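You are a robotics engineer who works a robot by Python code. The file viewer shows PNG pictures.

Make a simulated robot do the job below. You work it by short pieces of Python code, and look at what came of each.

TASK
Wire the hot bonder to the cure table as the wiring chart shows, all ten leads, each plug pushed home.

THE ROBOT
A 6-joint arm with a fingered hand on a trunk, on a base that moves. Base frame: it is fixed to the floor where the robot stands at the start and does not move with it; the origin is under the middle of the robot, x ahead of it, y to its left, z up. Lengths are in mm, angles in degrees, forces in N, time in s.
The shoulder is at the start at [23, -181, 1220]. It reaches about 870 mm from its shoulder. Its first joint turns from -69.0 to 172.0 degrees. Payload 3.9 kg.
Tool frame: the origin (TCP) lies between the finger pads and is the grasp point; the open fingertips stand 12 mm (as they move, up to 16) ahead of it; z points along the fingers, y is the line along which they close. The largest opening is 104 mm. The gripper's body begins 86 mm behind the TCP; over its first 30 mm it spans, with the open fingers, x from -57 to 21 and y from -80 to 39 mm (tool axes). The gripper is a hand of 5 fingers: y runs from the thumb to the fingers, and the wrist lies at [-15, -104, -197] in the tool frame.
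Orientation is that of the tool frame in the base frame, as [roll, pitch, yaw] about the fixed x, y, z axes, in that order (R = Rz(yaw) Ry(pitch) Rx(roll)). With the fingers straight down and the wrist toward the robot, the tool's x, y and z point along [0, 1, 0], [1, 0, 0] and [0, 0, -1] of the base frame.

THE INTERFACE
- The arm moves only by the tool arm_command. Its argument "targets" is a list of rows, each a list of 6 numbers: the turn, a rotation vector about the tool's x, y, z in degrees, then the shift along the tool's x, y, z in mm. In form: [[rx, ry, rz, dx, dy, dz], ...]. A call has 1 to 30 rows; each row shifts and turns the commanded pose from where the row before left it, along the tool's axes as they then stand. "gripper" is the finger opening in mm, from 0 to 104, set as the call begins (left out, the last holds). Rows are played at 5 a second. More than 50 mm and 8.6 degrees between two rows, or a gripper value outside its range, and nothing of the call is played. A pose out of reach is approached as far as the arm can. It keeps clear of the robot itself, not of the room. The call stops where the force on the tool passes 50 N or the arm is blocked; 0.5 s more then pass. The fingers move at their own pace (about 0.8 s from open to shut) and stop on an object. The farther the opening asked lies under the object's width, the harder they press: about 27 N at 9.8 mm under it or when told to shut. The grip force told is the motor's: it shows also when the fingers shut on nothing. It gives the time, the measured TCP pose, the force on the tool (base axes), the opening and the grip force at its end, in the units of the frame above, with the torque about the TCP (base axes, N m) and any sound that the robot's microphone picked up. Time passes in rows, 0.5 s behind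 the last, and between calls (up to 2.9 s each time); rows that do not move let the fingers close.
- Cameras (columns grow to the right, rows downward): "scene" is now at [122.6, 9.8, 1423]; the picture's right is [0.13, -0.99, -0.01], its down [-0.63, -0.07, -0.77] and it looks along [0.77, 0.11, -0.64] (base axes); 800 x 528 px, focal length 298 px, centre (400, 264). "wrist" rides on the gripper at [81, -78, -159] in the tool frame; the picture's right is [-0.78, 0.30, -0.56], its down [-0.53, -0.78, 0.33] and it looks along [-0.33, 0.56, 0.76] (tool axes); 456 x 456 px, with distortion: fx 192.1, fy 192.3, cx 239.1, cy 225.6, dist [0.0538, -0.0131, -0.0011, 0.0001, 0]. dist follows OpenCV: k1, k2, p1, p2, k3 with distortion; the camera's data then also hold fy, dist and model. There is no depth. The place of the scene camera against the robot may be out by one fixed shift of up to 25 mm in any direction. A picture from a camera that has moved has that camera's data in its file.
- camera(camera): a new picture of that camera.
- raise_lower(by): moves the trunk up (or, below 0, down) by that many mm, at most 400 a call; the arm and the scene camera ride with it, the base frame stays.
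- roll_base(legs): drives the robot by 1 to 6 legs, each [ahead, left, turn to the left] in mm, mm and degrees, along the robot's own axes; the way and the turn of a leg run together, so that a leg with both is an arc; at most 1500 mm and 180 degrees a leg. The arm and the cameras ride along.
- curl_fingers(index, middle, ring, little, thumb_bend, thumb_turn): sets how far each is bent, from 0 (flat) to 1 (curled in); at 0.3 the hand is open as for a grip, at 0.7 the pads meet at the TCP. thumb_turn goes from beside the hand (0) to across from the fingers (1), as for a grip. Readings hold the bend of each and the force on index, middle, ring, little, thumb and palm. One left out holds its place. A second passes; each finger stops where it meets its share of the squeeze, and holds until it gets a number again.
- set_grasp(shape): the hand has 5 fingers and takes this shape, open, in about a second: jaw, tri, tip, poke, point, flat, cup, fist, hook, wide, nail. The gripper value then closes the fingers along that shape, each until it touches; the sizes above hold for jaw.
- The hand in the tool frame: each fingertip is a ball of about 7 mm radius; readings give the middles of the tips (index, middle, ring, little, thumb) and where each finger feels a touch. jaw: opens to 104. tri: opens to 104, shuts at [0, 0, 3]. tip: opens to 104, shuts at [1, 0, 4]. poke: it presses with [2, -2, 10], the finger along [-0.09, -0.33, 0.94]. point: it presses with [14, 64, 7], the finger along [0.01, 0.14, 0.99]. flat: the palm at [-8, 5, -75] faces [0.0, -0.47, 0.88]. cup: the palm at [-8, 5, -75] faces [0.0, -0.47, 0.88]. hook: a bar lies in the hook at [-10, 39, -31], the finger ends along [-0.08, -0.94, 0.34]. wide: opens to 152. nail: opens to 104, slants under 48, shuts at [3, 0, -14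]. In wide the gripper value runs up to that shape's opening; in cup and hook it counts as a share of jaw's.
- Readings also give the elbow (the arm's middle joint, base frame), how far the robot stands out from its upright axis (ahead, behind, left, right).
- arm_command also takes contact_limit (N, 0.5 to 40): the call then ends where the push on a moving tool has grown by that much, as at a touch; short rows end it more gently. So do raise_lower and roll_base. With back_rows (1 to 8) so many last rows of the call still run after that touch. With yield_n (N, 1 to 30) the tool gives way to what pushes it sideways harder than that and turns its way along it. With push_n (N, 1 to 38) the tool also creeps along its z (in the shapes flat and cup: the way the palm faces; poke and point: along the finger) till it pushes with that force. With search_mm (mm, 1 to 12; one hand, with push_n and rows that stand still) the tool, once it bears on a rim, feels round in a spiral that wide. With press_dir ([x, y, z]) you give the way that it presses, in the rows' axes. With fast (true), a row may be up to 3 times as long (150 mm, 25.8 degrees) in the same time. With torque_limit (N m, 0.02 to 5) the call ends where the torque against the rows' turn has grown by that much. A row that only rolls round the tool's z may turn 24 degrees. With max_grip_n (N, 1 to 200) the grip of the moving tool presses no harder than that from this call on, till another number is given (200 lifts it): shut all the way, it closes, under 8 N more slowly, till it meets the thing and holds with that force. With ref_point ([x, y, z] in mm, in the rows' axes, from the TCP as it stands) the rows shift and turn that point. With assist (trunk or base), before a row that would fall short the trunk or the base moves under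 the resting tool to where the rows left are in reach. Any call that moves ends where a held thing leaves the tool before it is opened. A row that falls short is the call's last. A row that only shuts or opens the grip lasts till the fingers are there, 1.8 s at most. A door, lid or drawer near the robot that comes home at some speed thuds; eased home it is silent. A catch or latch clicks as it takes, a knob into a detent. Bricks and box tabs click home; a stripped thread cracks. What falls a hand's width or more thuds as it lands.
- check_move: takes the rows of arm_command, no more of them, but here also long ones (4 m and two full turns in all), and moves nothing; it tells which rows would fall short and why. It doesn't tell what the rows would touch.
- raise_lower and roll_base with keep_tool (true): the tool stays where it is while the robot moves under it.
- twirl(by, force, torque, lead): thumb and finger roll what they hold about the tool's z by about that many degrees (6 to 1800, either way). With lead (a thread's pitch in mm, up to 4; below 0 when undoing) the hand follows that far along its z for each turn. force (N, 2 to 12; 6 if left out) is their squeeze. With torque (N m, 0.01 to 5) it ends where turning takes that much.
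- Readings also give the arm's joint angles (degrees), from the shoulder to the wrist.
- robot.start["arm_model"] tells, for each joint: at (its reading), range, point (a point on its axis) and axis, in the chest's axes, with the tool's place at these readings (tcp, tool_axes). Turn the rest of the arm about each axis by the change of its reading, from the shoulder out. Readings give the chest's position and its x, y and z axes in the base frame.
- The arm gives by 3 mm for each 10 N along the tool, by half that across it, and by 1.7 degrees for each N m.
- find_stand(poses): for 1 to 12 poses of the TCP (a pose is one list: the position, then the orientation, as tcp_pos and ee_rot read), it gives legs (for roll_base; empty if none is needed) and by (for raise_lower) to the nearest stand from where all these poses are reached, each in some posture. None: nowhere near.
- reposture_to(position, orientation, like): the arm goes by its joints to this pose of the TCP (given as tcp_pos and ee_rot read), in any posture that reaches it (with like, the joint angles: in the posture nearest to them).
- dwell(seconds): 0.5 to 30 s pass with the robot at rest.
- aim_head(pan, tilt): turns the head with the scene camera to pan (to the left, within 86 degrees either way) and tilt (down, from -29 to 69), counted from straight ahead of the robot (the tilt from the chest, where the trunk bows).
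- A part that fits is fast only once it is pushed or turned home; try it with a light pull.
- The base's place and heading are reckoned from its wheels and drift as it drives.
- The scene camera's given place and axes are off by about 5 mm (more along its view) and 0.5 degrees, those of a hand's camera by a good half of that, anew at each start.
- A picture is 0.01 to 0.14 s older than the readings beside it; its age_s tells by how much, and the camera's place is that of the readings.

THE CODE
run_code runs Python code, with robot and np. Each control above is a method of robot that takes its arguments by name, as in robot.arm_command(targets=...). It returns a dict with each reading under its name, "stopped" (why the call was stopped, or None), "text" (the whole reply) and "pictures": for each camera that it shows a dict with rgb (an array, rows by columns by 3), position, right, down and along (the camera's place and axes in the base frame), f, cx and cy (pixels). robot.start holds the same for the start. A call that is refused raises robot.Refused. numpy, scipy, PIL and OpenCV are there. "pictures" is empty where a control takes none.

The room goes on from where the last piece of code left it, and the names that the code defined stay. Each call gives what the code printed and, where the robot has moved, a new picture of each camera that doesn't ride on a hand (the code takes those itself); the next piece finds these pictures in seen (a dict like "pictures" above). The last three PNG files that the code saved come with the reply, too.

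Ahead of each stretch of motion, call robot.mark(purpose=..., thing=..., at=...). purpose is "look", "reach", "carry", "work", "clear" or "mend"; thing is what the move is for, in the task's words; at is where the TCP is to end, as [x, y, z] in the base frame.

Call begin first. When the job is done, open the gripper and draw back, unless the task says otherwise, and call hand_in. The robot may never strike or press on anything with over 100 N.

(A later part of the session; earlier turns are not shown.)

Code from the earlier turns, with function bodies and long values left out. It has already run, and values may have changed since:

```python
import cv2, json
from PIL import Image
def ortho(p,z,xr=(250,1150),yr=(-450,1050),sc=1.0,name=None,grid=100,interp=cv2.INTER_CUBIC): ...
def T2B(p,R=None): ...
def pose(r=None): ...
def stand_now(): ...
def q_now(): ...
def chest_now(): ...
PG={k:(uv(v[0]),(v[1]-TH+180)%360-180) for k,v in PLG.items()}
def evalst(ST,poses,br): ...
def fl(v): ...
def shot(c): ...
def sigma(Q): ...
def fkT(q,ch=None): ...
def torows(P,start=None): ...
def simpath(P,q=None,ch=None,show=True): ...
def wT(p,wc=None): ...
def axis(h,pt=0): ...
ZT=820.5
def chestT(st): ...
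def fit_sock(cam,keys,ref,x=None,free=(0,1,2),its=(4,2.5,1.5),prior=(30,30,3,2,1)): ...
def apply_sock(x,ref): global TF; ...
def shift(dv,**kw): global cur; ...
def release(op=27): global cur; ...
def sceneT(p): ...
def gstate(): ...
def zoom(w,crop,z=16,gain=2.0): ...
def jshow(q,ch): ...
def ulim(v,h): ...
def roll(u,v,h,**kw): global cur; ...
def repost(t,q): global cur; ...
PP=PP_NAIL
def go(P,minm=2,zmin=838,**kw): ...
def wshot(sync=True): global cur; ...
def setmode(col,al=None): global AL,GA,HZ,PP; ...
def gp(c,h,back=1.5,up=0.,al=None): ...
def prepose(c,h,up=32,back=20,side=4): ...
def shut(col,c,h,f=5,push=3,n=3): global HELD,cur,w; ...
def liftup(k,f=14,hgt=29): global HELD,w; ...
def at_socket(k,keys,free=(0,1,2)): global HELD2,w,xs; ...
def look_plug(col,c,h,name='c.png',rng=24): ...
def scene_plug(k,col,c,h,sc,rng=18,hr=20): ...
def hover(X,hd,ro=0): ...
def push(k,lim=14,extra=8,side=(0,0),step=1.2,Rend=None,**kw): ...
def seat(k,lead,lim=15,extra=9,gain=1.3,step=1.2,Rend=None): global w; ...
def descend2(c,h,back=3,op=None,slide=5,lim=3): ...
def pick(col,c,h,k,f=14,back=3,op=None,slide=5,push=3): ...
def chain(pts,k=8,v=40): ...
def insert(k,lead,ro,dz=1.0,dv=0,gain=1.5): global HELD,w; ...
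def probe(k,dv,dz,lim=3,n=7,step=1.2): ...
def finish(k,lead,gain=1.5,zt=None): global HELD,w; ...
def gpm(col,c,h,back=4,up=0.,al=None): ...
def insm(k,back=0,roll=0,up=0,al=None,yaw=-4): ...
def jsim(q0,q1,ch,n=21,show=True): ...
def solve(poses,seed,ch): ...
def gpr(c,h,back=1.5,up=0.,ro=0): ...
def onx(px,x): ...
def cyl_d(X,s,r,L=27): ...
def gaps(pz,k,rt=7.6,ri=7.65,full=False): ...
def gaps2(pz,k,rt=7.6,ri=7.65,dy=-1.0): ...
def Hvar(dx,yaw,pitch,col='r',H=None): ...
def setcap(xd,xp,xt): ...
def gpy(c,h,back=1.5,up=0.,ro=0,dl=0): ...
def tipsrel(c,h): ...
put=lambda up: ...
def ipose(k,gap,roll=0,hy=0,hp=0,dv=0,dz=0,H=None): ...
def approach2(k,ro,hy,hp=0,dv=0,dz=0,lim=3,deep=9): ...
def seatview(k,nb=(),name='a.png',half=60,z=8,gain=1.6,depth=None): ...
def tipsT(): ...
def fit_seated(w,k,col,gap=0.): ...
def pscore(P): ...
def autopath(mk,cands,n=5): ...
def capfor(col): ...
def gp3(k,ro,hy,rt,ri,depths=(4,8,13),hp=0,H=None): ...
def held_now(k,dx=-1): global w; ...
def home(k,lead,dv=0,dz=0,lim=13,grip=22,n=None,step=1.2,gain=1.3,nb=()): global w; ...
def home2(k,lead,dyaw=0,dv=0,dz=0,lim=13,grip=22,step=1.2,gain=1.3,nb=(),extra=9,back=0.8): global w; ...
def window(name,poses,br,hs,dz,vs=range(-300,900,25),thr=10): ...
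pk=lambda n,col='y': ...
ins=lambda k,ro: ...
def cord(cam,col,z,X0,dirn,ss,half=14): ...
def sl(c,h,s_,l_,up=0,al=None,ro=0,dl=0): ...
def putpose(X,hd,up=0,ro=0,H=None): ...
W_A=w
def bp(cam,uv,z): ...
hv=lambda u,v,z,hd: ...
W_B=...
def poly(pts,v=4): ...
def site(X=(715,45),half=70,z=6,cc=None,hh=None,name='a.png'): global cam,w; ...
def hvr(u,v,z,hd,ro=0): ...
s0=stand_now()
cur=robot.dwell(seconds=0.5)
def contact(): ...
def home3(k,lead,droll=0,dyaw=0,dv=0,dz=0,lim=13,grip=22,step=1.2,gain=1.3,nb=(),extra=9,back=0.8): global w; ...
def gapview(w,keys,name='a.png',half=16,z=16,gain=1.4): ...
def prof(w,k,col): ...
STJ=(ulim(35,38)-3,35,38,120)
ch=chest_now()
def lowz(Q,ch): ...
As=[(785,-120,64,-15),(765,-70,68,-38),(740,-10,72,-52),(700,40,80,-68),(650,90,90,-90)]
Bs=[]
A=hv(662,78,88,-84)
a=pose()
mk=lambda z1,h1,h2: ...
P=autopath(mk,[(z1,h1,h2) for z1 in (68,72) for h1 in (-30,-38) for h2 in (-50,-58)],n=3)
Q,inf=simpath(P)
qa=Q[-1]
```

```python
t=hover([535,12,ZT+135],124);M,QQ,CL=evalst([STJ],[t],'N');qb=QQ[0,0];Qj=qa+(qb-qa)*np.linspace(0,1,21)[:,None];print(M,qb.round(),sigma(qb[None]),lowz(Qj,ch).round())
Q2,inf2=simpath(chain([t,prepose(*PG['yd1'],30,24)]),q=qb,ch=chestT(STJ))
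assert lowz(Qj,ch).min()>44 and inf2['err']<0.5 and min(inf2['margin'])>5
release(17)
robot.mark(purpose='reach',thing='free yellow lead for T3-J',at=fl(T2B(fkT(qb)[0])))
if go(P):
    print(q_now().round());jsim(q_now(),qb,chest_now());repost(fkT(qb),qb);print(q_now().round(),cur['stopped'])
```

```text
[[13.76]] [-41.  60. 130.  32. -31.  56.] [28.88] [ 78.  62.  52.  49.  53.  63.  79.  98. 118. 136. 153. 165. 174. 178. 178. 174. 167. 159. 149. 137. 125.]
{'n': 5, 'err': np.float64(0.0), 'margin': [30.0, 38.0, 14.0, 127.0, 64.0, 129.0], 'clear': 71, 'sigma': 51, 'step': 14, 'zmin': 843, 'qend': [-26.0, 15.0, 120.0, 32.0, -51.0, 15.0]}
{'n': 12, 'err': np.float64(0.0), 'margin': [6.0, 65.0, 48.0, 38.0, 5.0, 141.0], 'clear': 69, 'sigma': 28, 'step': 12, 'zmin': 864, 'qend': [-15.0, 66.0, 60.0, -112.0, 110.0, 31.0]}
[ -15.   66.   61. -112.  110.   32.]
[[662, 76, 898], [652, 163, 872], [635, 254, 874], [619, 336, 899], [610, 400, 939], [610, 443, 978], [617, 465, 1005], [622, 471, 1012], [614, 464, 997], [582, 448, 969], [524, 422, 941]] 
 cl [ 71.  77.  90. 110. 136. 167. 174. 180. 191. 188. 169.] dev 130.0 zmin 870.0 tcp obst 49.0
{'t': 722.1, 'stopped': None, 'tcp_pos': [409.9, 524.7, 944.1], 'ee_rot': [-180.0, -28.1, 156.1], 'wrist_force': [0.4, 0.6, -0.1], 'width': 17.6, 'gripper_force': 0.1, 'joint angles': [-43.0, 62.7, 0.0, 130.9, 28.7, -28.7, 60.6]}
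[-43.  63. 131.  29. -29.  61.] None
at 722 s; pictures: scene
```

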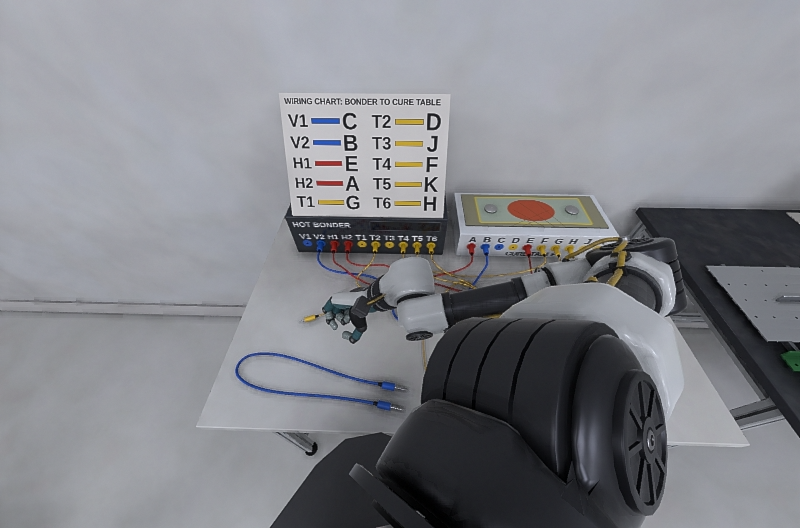

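```python
robot.mark(purpose='reach',thing='free yellow lead for T3-J',at=fl(T2B(t[0])))
roll(*STJ[:3])
w=wshot();cam=wT(w);print(pose()[0].round())
Image.fromarray(cv2.resize(np.clip(w['rgb']*1.1,0,255).astype(np.uint8),None,fx=2.2,fy=2.2,interpolation=cv2.INTER_CUBIC)).save('a.png')
sc=sceneT(shot('scene'));ortho(sc,ZT+4,(330,880),(-450,750),1.4,'b.png',grid=50);
```

```text
legs [[-112.99, -73.812, -9.201], [-87.943, -101.772, -9.201]] excess 1.7 clear 174
stand [110.  43.  38. 119.]
[526.  18. 945.]
at 726 s; pictures: scene, a.png, b.png
```

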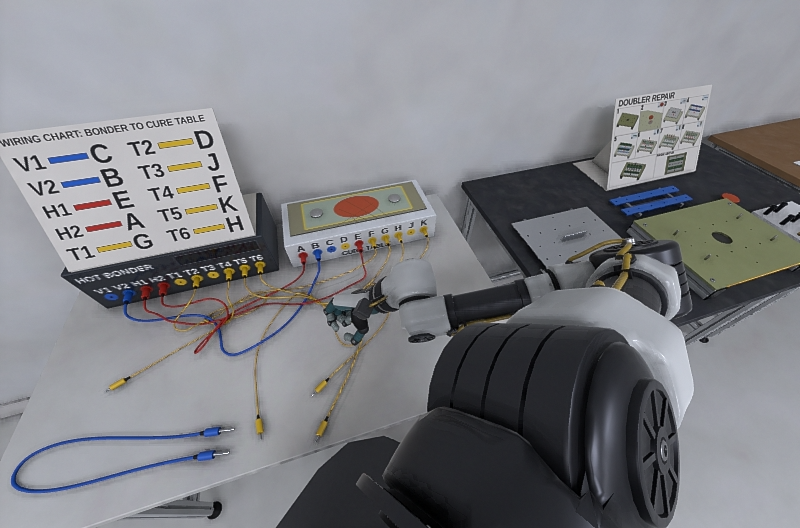

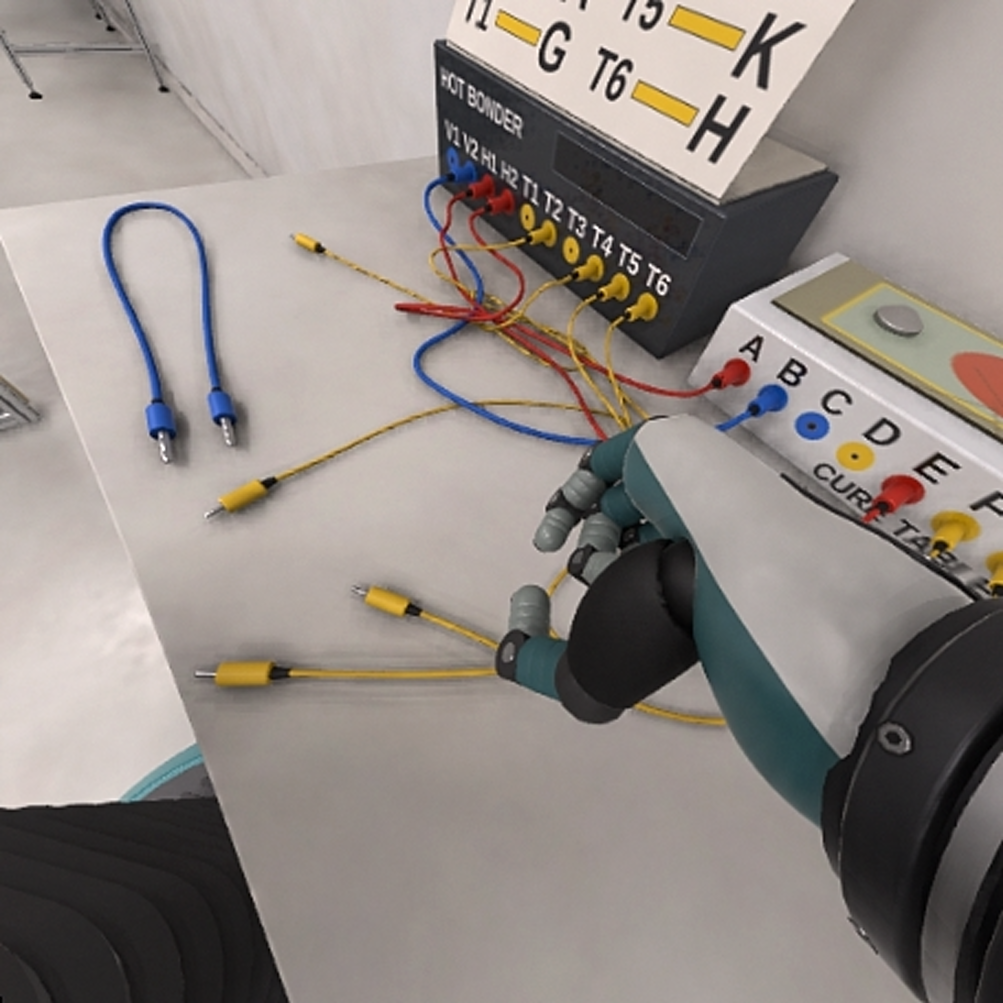

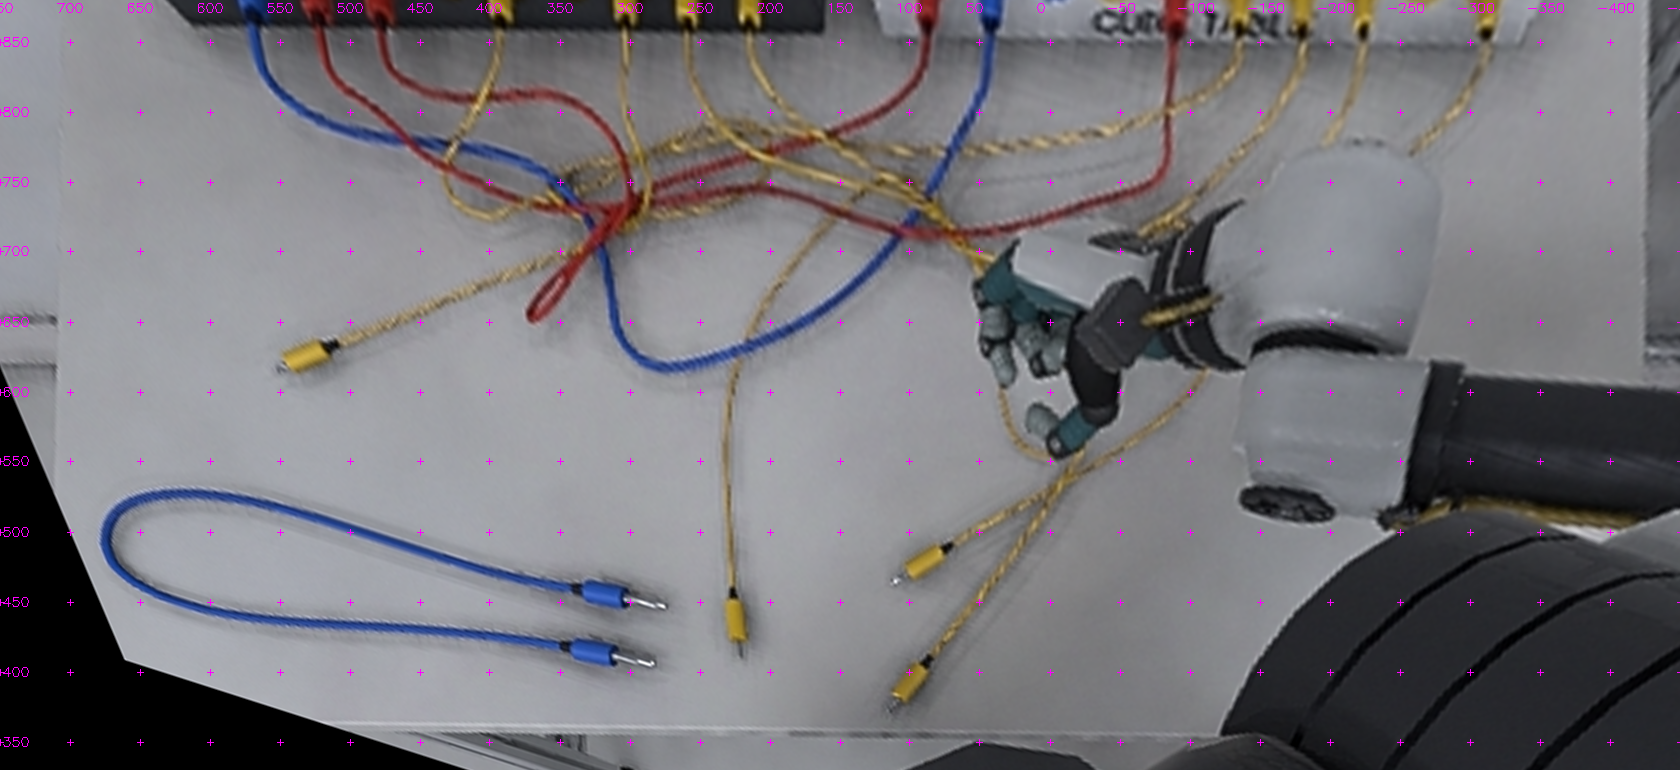

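```python
xs=fit_sock(cam,['C','D','T1','T3'],'C',its=(10,6,4,2.5,1.5));print(xs);apply_sock(xs[0],'C');cam=wT(w)
for n in ('yd1','yd2','yc1'):
    PG[n]=scene_plug(n,'y',*PG[n],cam)
Image.fromarray(zoom(W_B,(120,140,340,230),8,1.1)).save('a.png')
Image.fromarray(zoom(W_A,(60,110,280,230),8,1.1)).save('b.png')
```

```text
(array([ 4.2 , -1.88, -0.06,  0.  ,  0.  ]), {'C': 45, 'D': 49, 'T1': 27, 'T3': 32}, 0.10291619852603162)
yd1 [477.   90.9 826.8] 123.7 0.17 0.98
yd2 [390.9 100.1 826.8] 142.9 0.09 0.97
yc1 [433.6 225.2 826.8] 186.5 0.23 0.96
at 726 s; pictures: a.png, b.png
```

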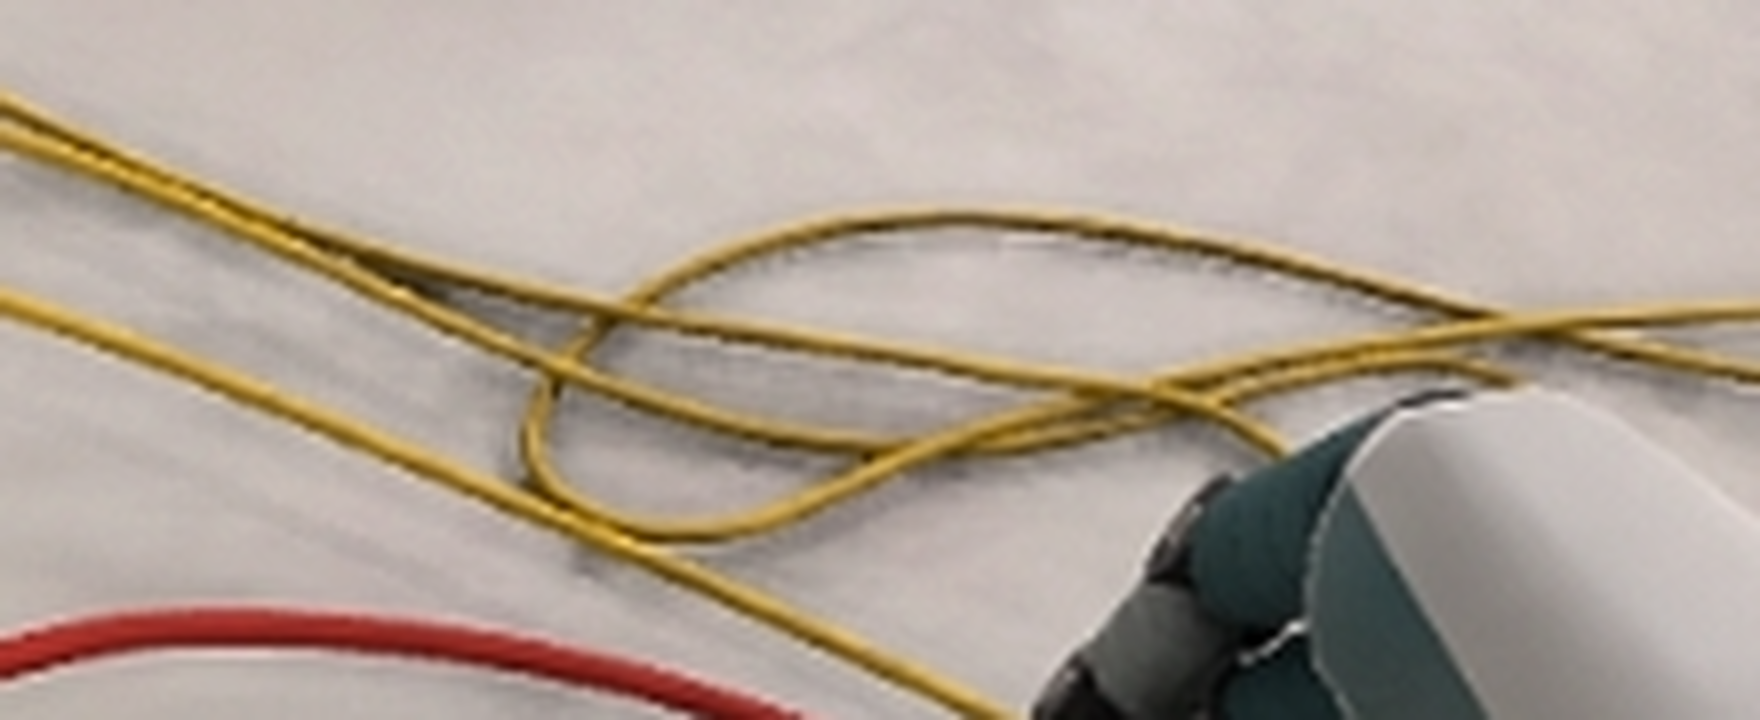

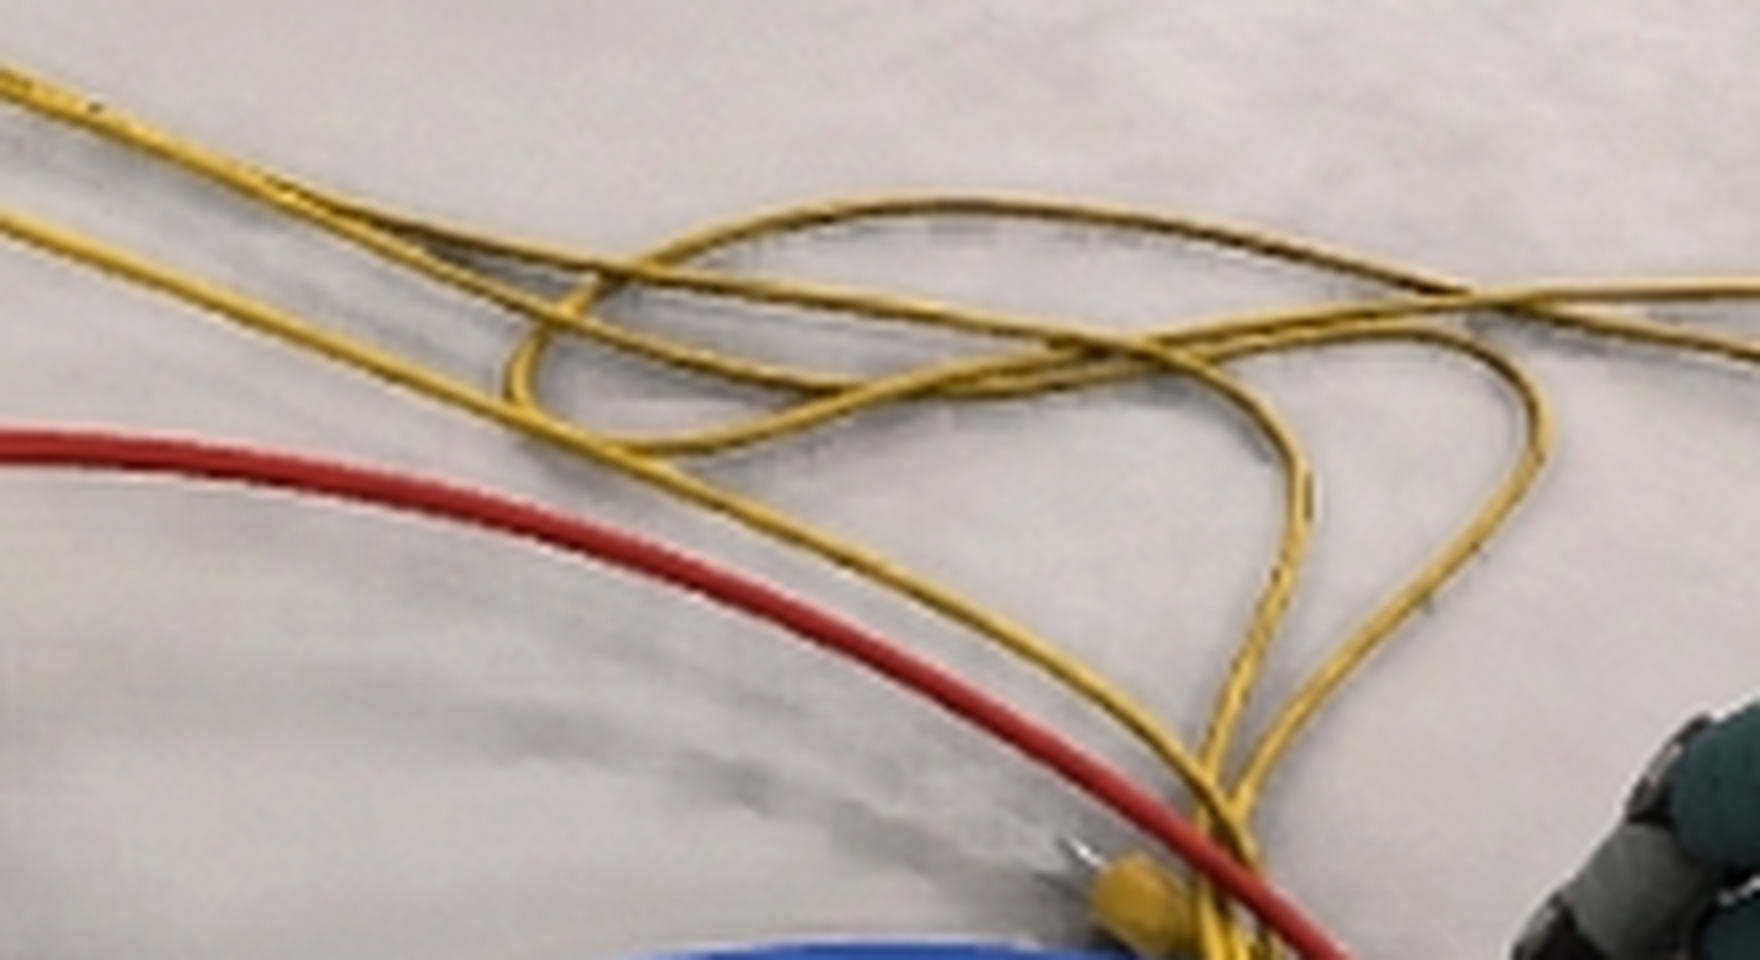

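```python
c,h=PG['yd2'];setmode('y')
P=chain([pose(),prepose(c,h,30,24)],k=4)
robot.mark(purpose='reach',thing='front plug of the T3-J lead',at=fl(T2B(gp(c,h,10)[0])))
if go(P,gripper=19): c,h=look_plug('y',c,h,rng=10)
```

```text
{'n': 6, 'err': np.float64(0.0), 'margin': [27.0, 36.0, 12.0, 121.0, 54.0, 126.0], 'clear': 71, 'sigma': 41, 'step': 17, 'zmin': 843, 'qend': [-29.0, 13.0, 125.0, 42.0, -61.0, -5.0]}
plug [390.1 102.  826.8] 142.1 res 0.1 frac 1.0 moved [-0.9  2. ]
at 728 s; pictures: scene, c.png
```

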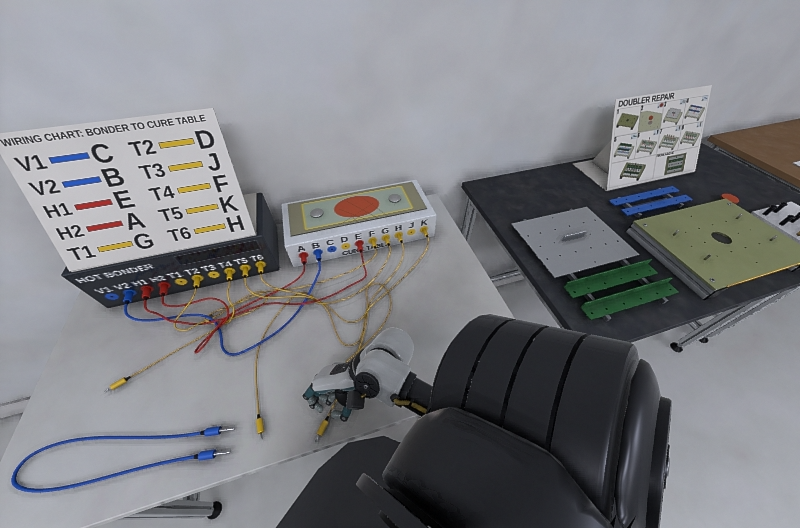

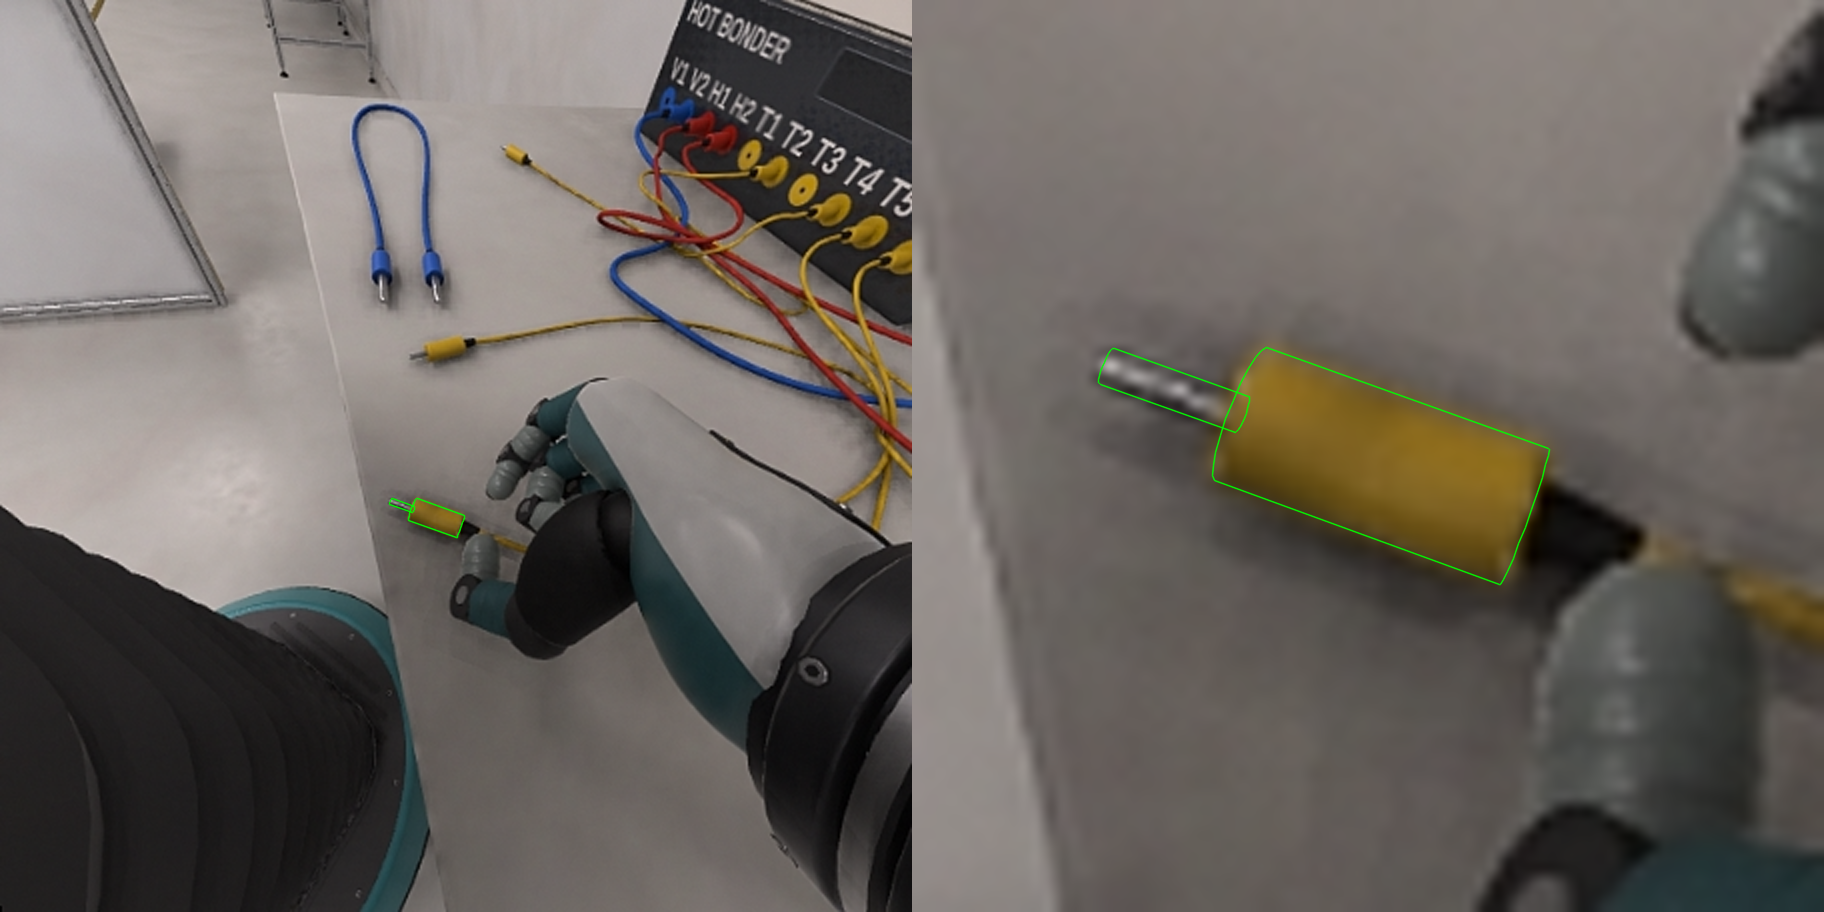

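```python
descend2(c,h,back=10);tipsrel(c,h);gstate()
c,h=look_plug('y',c,h,rng=3);tipsrel(c,h)
```

```text
STOP stopped in row 6: the force on the tool changed by as much as was asked; the commanded pose now lies on the row's line, as far along as the tool got
down: err (array([ 3.9, -3. ,  1.2]), array([-0.2, -0.1, -0.2])) tips z [826.9 830.1] None [0.2 0.7 0.2]
tips z [6.4 9.6] l [-16.9  17.4] s [-13.3 -14.6]
t 730.2 z 814.5 w 19.0 grip 0.1 [0.1, 0.1, 0.1, 0.0, 0.2, 0.1] tips [3.1, 16.9, -12.4] [3.4, -17.4, -15.8] touch None F [0.2 0.7 0.2] stopped in row 6: the force on the tool changed by as much as was asked; the commanded pose now lies on the row's line, as far along as the tool got
plug [391.9 101.  826.8] 141.5 res 0.19 frac 1.0 moved [ 1.9 -1. ]
tips z [5.6 8.8] l [-17.5  16.8] s [-10.6 -12.2]
at 730 s; pictures: scene, c.png
```

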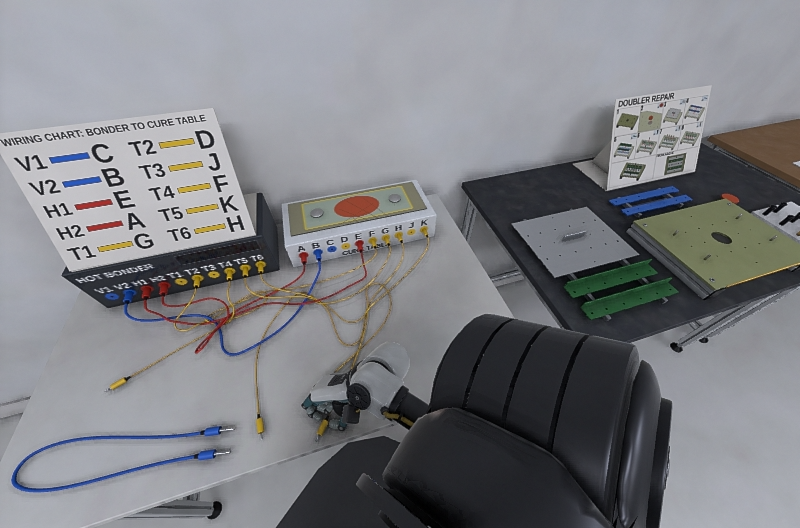

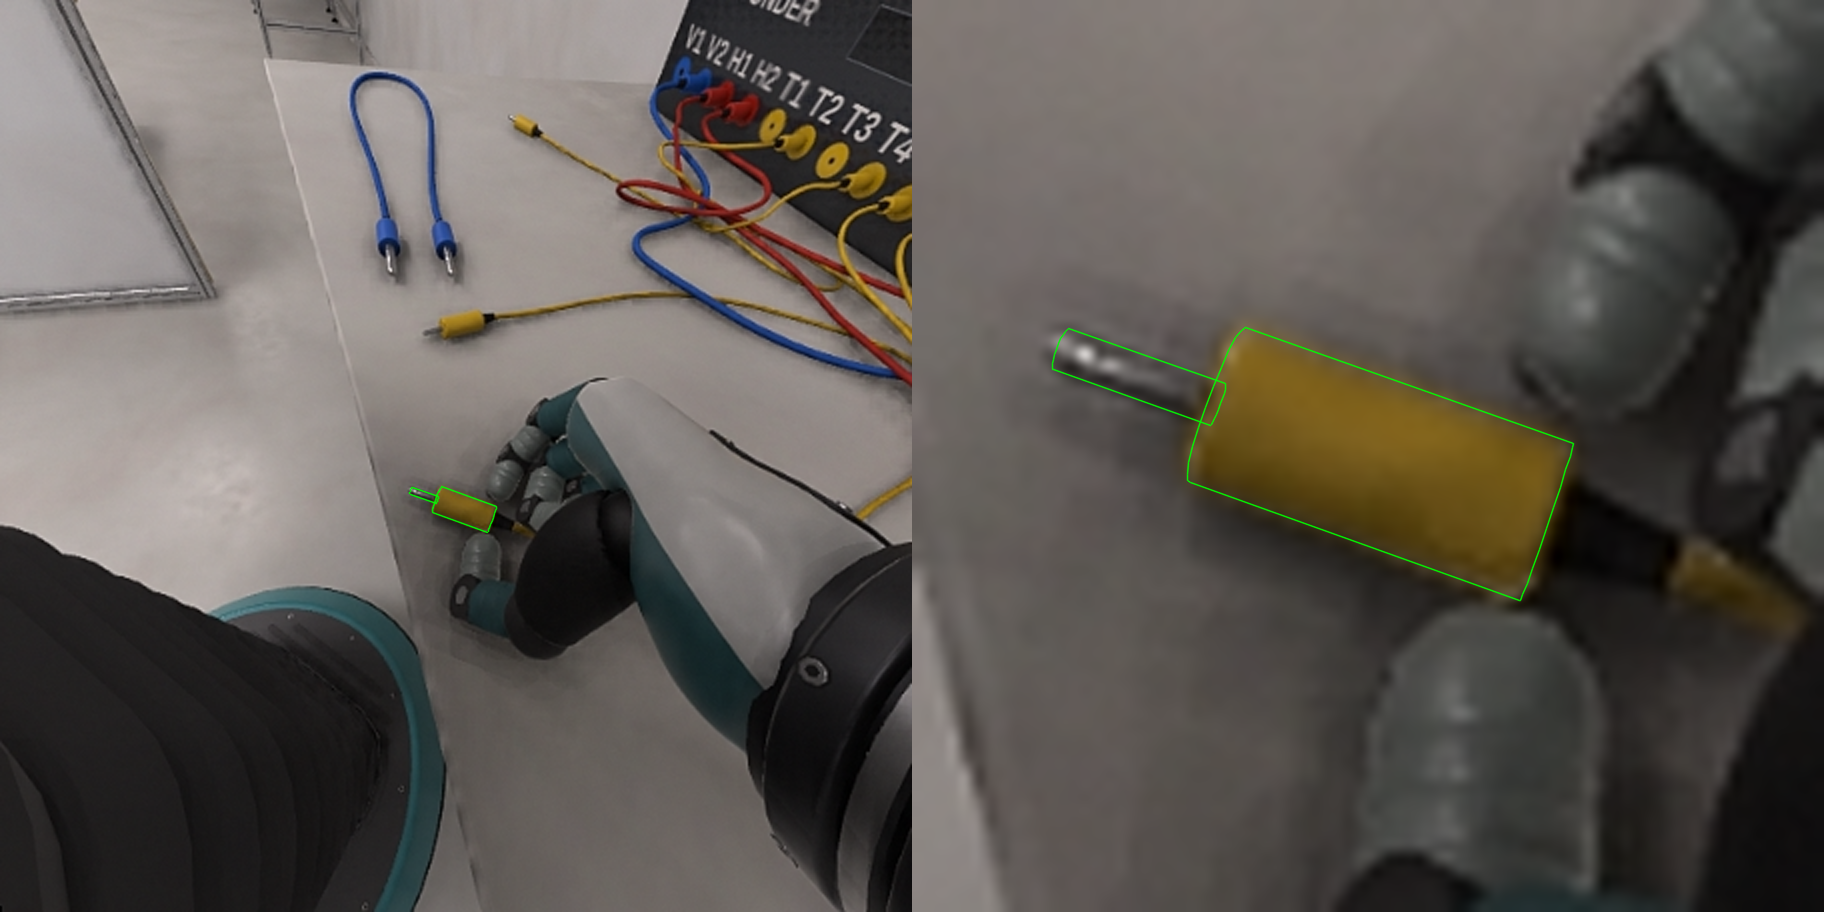

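```python
shift([2.0*axis(h)+[0,0,0.2]],contact_limit=5);shut('y',c,h)
```

```text
t 732.9 z 814.3 w 7.3 grip 4.6 [5.7, 0.1, 0.0, 0.1, 6.7, 0.1] tips [3.9, 8.8, -13.8] [3.5, -13.0, -15.2] touch [[3.4, 5.0, -12.4], None, None, None, [0.7, -9.1, -14.2]] F [-0.7  0.1  2.9] None
expected [ 5.4 -0.7 12.5 -0.4  0.2]
held [ 6.2  1.8 12.5  0.9  0.2] 0.13 | pitch free [ 6.   1.8 12.5 -2.5 -6.9] 0.08 | contacts mid [-4.4  2.  12.7]
at 733 s; pictures: scene, b.png
```

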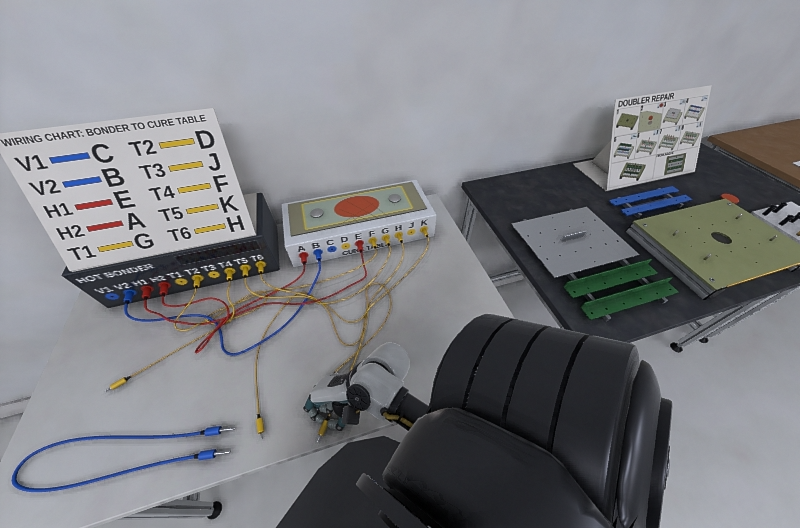

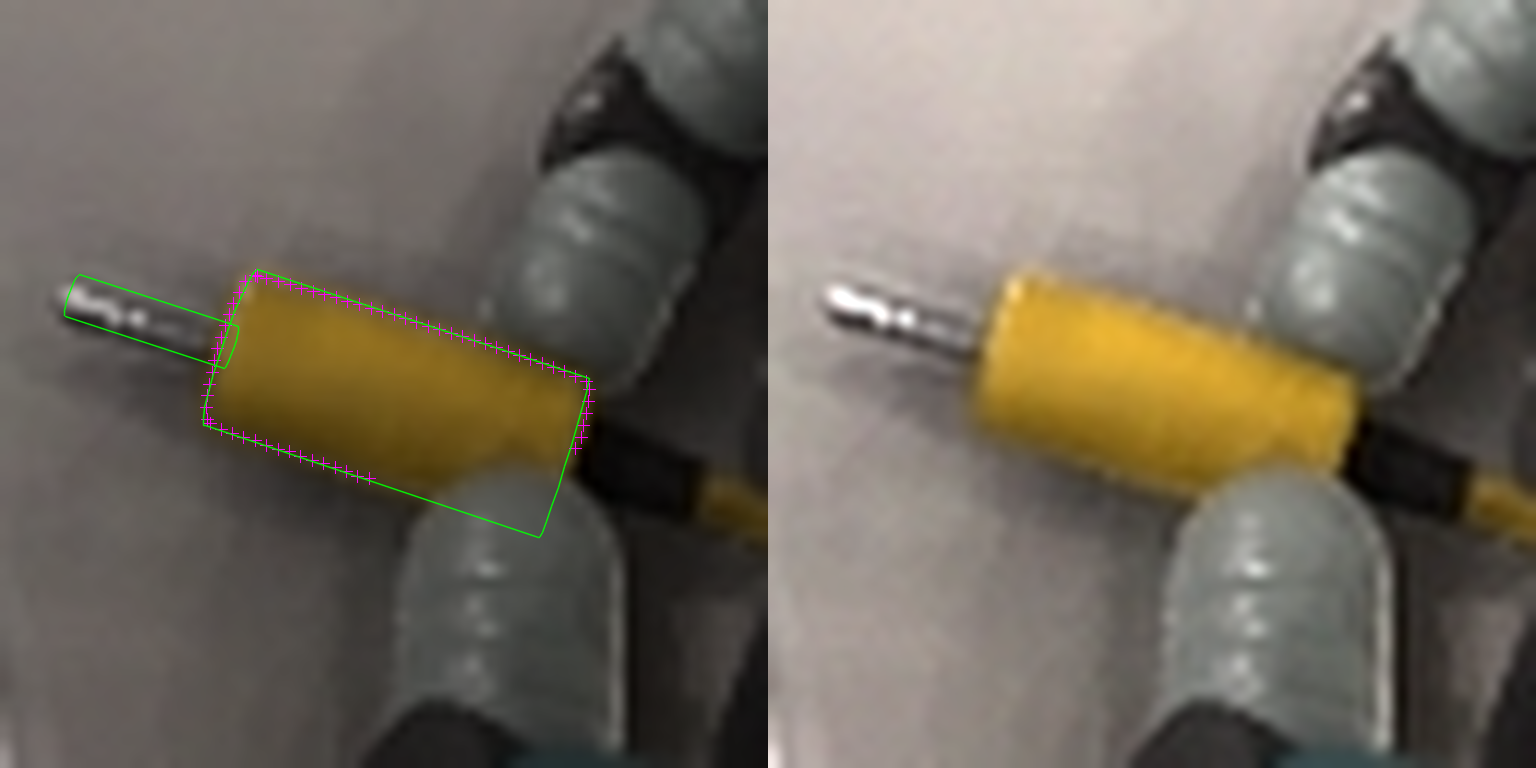

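```python
liftup('J',16)
s0=stand_now()
for ro in (0,3):
    for hy in (0,2,4): print(ro,hy,gp3('J',ro,hy,6.3,6.3))
ROLL=1
a=pose()
mk=lambda z,h1,h2: chain([a,hv(470,125,z-15,h1),hv(600,85,z,h2),hv(705,-10,z,8),hv(765,-135,z-10,-22),hv(783,-255,66,-14),ipose('J',24,ROLL,1.5,dz=0.5)],k=6,v=36)
P=autopath(mk,[(z,h1,h2) for z in (85,100) for h1 in (105,115) for h2 in (50,62)],n=3)
print([np.round(p+R@PP-[0,0,ZT]).tolist() for p,R in P])
```

```text
t 734.1 z 844.0 w 4.9 grip 16.3 [15.7, 0.1, 0.0, 0.0, 13.7, 0.0] tips [5.0, 7.5, -13.3] [2.0, -11.7, -15.2] touch [[5.7, 4.4, -9.7], None, None, None, [4.2, -7.6, -11.8]] F [-0.4 -0.7  0.1] None
held [ 6.7  2.7 12.5  1.6  0.2] 0.12 | pitch free [ 6.8  2.7 12.5  2.   1.1] 0.12 | contacts mid [-0.7  1.6 11.8]
0 0 [(5.3, 7.1), (2.0, 5.1), (-1.3, 3.7)]
0 2 [(6.9, 5.6), (3.7, 3.7), (0.4, 2.5)]
0 4 [(8.5, 4.1), (5.4, 2.3), (2.2, 1.5)]
3 0 [(5.9, 6.1), (2.7, 3.9), (-0.3, 2.2)]
3 2 [(7.5, 4.6), (4.4, 2.4), (1.3, 1.0)]
3 4 [(9.1, 3.1), (6.0, 1.0), (3.0, -0.1)]
(85, 115, 62) 28 [38.0, 17.0, 18.0, 123.0, 18.0, 24.0] sg 73 cl 76 err 0.0 step 9
(100, 115, 62) 28 [38.0, 17.0, 16.0, 124.0, 15.0, 26.0] sg 73 cl 78 err 0.0 step 9
(85, 105, 62) 28 [37.0, 13.0, 18.0, 123.0, 18.0, 24.0] sg 73 cl 75 err 0.0 step 10
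[[410.0, 100.0, 41.0], [431.0, 108.0, 51.0], [451.0, 117.0, 61.0], [472.0, 123.0, 70.0], [491.0, 118.0, 72.0], [510.0, 112.0, 75.0], [529.0, 106.0, 77.0], [548.0, 101.0, 79.0], [567.0, 95.0, 81.0], [586.0, 89.0, 83.0], [604.0, 81.0, 85.0], [619.0, 67.0, 85.0], [634.0, 54.0, 85.0], [649.0, 40.0, 85.0], [664.0, 26.0, 85.0], [679.0, 13.0, 85.0], [695.0, -1.0, 85.0], [710.0, -21.0, 84.0], [725.0, -52.0, 82.0], [740.0, -83.0, 79.0], [755.0, -114.0, 77.0], [766.0, -146.0, 74.0], [772.0, -181.0, 72.0], [777.0, -216.0, 69.0], [783.0, -250.0, 65.0], [789.0, -255.0, 56.0], [793.0, -255.0, 49.0], [795.0, -255.0, 46.0]]
at 734 s; pictures: scene, a.png
```

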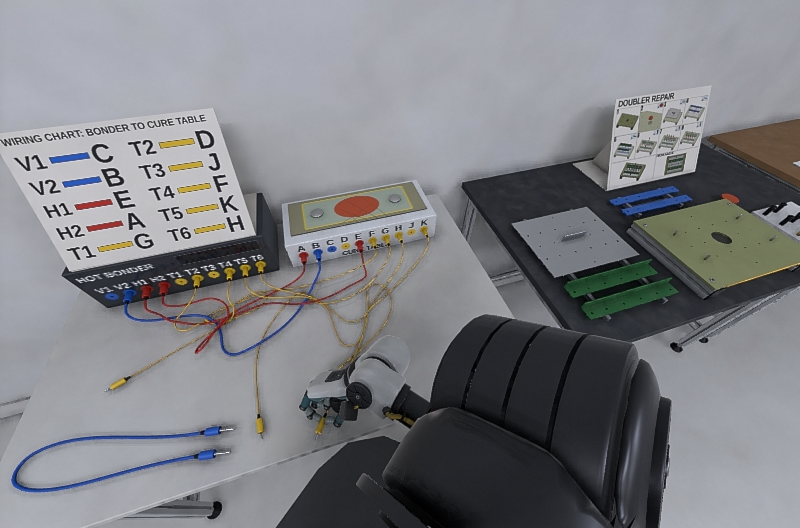

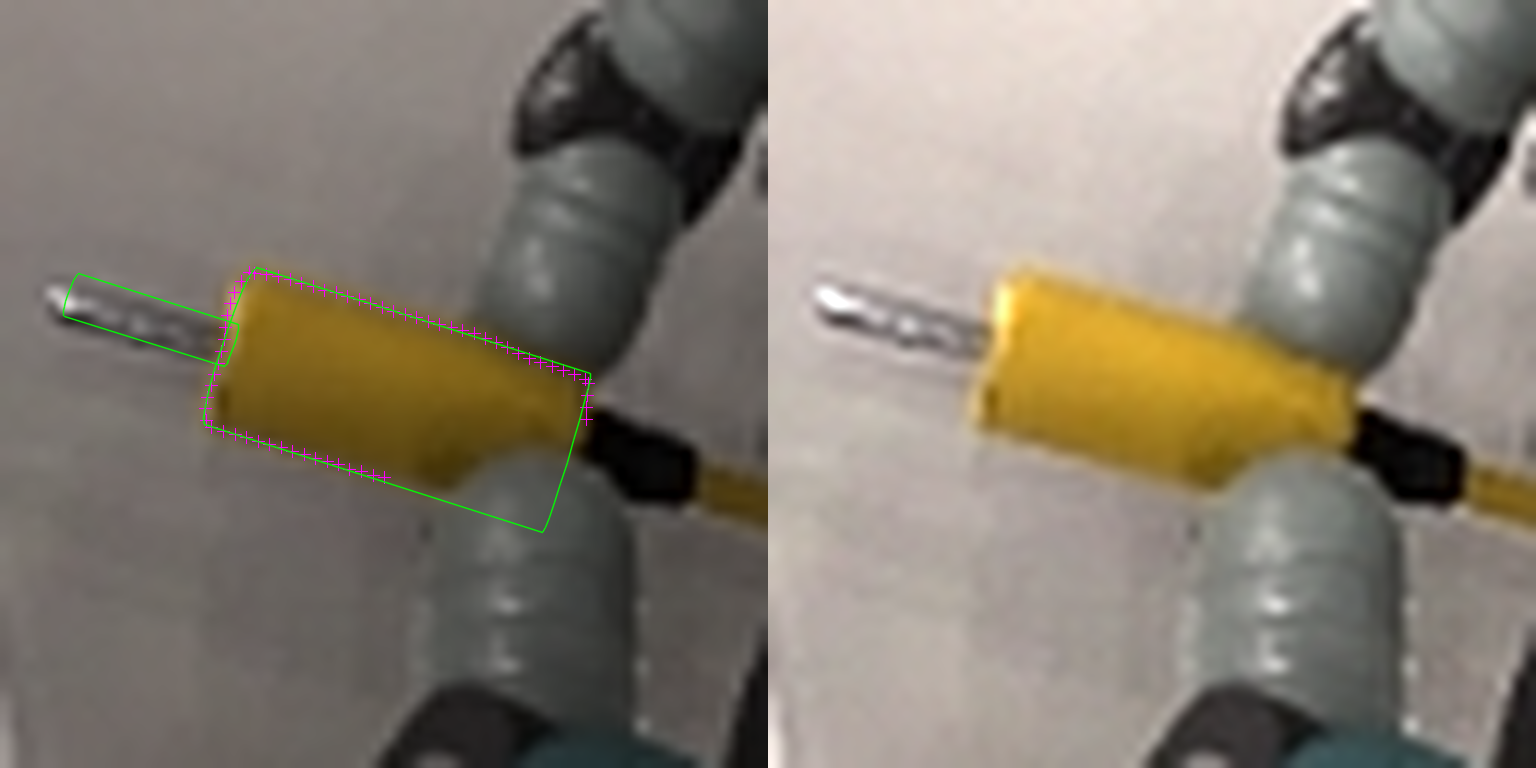

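```python
if go(P,gripper=0,max_grip_n=16):
    gstate();at_socket('J',['J','D'])
```

```text
{'n': 28, 'err': np.float64(0.0), 'margin': [38.0, 17.0, 18.0, 123.0, 18.0, 24.0], 'clear': 76, 'sigma': 73, 'step': 9, 'zmin': 848, 'qend': [7.0, 36.0, 63.0, -10.0, -71.0, 134.0]}
CHECK: would fall short: row 3, 4, 5, 6, 7, 8, 9, 10, 11, 12, 13, 14, 15, 16, 17, 18, 19, 20, 21, 22, 23, 24, 25 (row 3: the arm would meet the robot's body; short by 6.0 mm and 2.0 degrees; another posture of the arm reaches the last pose; with assist the robot looks for a place from which the rows are in reach)
fingertips at the last pose, as now bent (base frame): [[844.0, -75.0, 866.0], [809.0, -75.0, 899.0], [792.0, -77.0, 898.0], [779.0, -79.0, 897.0], [836.0, -57.0, 866.0]]
at 734 s; pictures: scene
```

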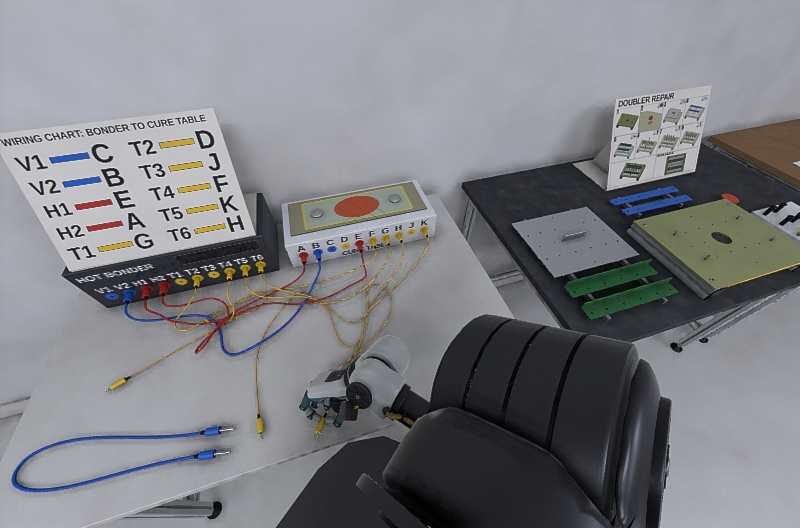

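```python
def chk(P):
    t=robot.check_move(targets=torows(P[:30]))['text'];return t.startswith('every row is in reach'),t[:160]
mk=lambda x1,h1,x2,h2: chain([a,hv(*x1,70,h1),hv(*x2,85,h2),hv(715,-25,85,8),hv(765,-135,75,-22),hv(783,-255,66,-14),ipose('J',24,ROLL,1.5,dz=0.5)],k=6,v=38)
out=[]
for x1,h1 in [((500,100),125),((510,80),120),((530,90),115)]:
    for x2,h2 in [((630,60),70),((640,50),60)]:
        P=mk(x1,h1,x2,h2);Q,inf=simpath(P,show=False);ok=chk(P);print(x1,h1,x2,h2,len(P),Q[:,1].min().round(),inf['margin'],ok)
        if ok[0]: out.append((Q[:,1].min(),P))
P=max(out,key=lambda o:o[0])[1]
if go(P,gripper=0,max_grip_n=16):
    gstate();at_socket('J',['J','D'])
```

```text
(500, 100) 125 (630, 60) 70 28 6.0 [39.0, 29.0, 19.0, 126.0, 18.0, 24.0] (True, 'every row is in reach\nfingertips at the last pose, as now bent (base frame): [[843.0, -76.0, 866.0], [809.0, -75.0, 899.0], [791.0, -78.0, 898.0], [778.0, -79.0')
(500, 100) 125 (640, 50) 60 28 5.0 [39.0, 28.0, 19.0, 126.0, 18.0, 24.0] (True, 'every row is in reach\nfingertips at the last pose, as now bent (base frame): [[844.0, -75.0, 865.0], [809.0, -75.0, 899.0], [792.0, -77.0, 898.0], [778.0, -79.0')
(510, 80) 120 (630, 60) 70 28 6.0 [38.0, 29.0, 19.0, 126.0, 18.0, 24.0] (True, 'every row is in reach\nfingertips at the last pose, as now bent (base frame): [[843.0, -76.0, 866.0], [809.0, -75.0, 900.0], [791.0, -78.0, 898.0], [778.0, -79.0')
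(510, 80) 120 (640, 50) 60 28 5.0 [38.0, 28.0, 19.0, 126.0, 18.0, 24.0] (True, 'every row is in reach\nfingertips at the last pose, as now bent (base frame): [[844.0, -76.0, 866.0], [809.0, -75.0, 899.0], [792.0, -78.0, 898.0], [779.0, -79.0')
(530, 90) 115 (630, 60) 70 28 6.0 [38.0, 29.0, 19.0, 126.0, 18.0, 24.0] (True, 'every row is in reach\nfingertips at the last pose, as now bent (base frame): [[844.0, -76.0, 866.0], [809.0, -75.0, 899.0], [792.0, -78.0, 898.0], [779.0, -79.0')
(530, 90) 115 (640, 50) 60 28 5.0 [38.0, 28.0, 19.0, 126.0, 18.0, 24.0] (True, 'every row is in reach\nfingertips at the last pose, as now bent (base frame): [[844.0, -76.0, 866.0], [809.0, -75.0, 899.0], [792.0, -78.0, 898.0], [779.0, -79.0')
{'n': 28, 'err': np.float64(0.0), 'margin': [39.0, 29.0, 19.0, 126.0, 18.0, 24.0], 'clear': 77, 'sigma': 73, 'step': 8, 'zmin': 849, 'qend': [7.0, 36.0, 63.0, -10.0, -71.0, 134.0]}
t 740.8 z 854.1 w 3.9 grip 15.7 [14.0, 0.0, 0.0, 0.0, 13.2, 0.0] tips [3.7, 7.8, -14.1] [3.3, -12.2, -15.4] touch [[3.2, 4.5, -12.0], None, None, None, [3.2, -8.0, -10.1]] F [ 0.6 -0.8 -0.8] None
held [ 7.   2.  12.5 -8.   0.2] 0.11 | pitch free [ 7.1  2.  12.5 -7.7  1. ] 0.11 | contacts mid [-2.4  1.8 11.3]
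Traceback (most recent call last):
  File "code362", line 11, in <module>
    gstate();at_socket('J',['J','D'])
             ~~~~~~~~~^^^^^^^^^^^^^^^
  File "code119", line 4, in at_socket
    HELD2,w=held_report(HELD);cam=wT(w);xs,n,e=fit_sock(cam,keys,k,free=free,its=(8,4,2.5,1.5));print('sock',xs.round(2),n,round(e,2))
                                                                                                             ^^^^^^^^
AttributeError: 'NoneType' object has no attribute 'round'
at 741 s; pictures: scene, a.png
```

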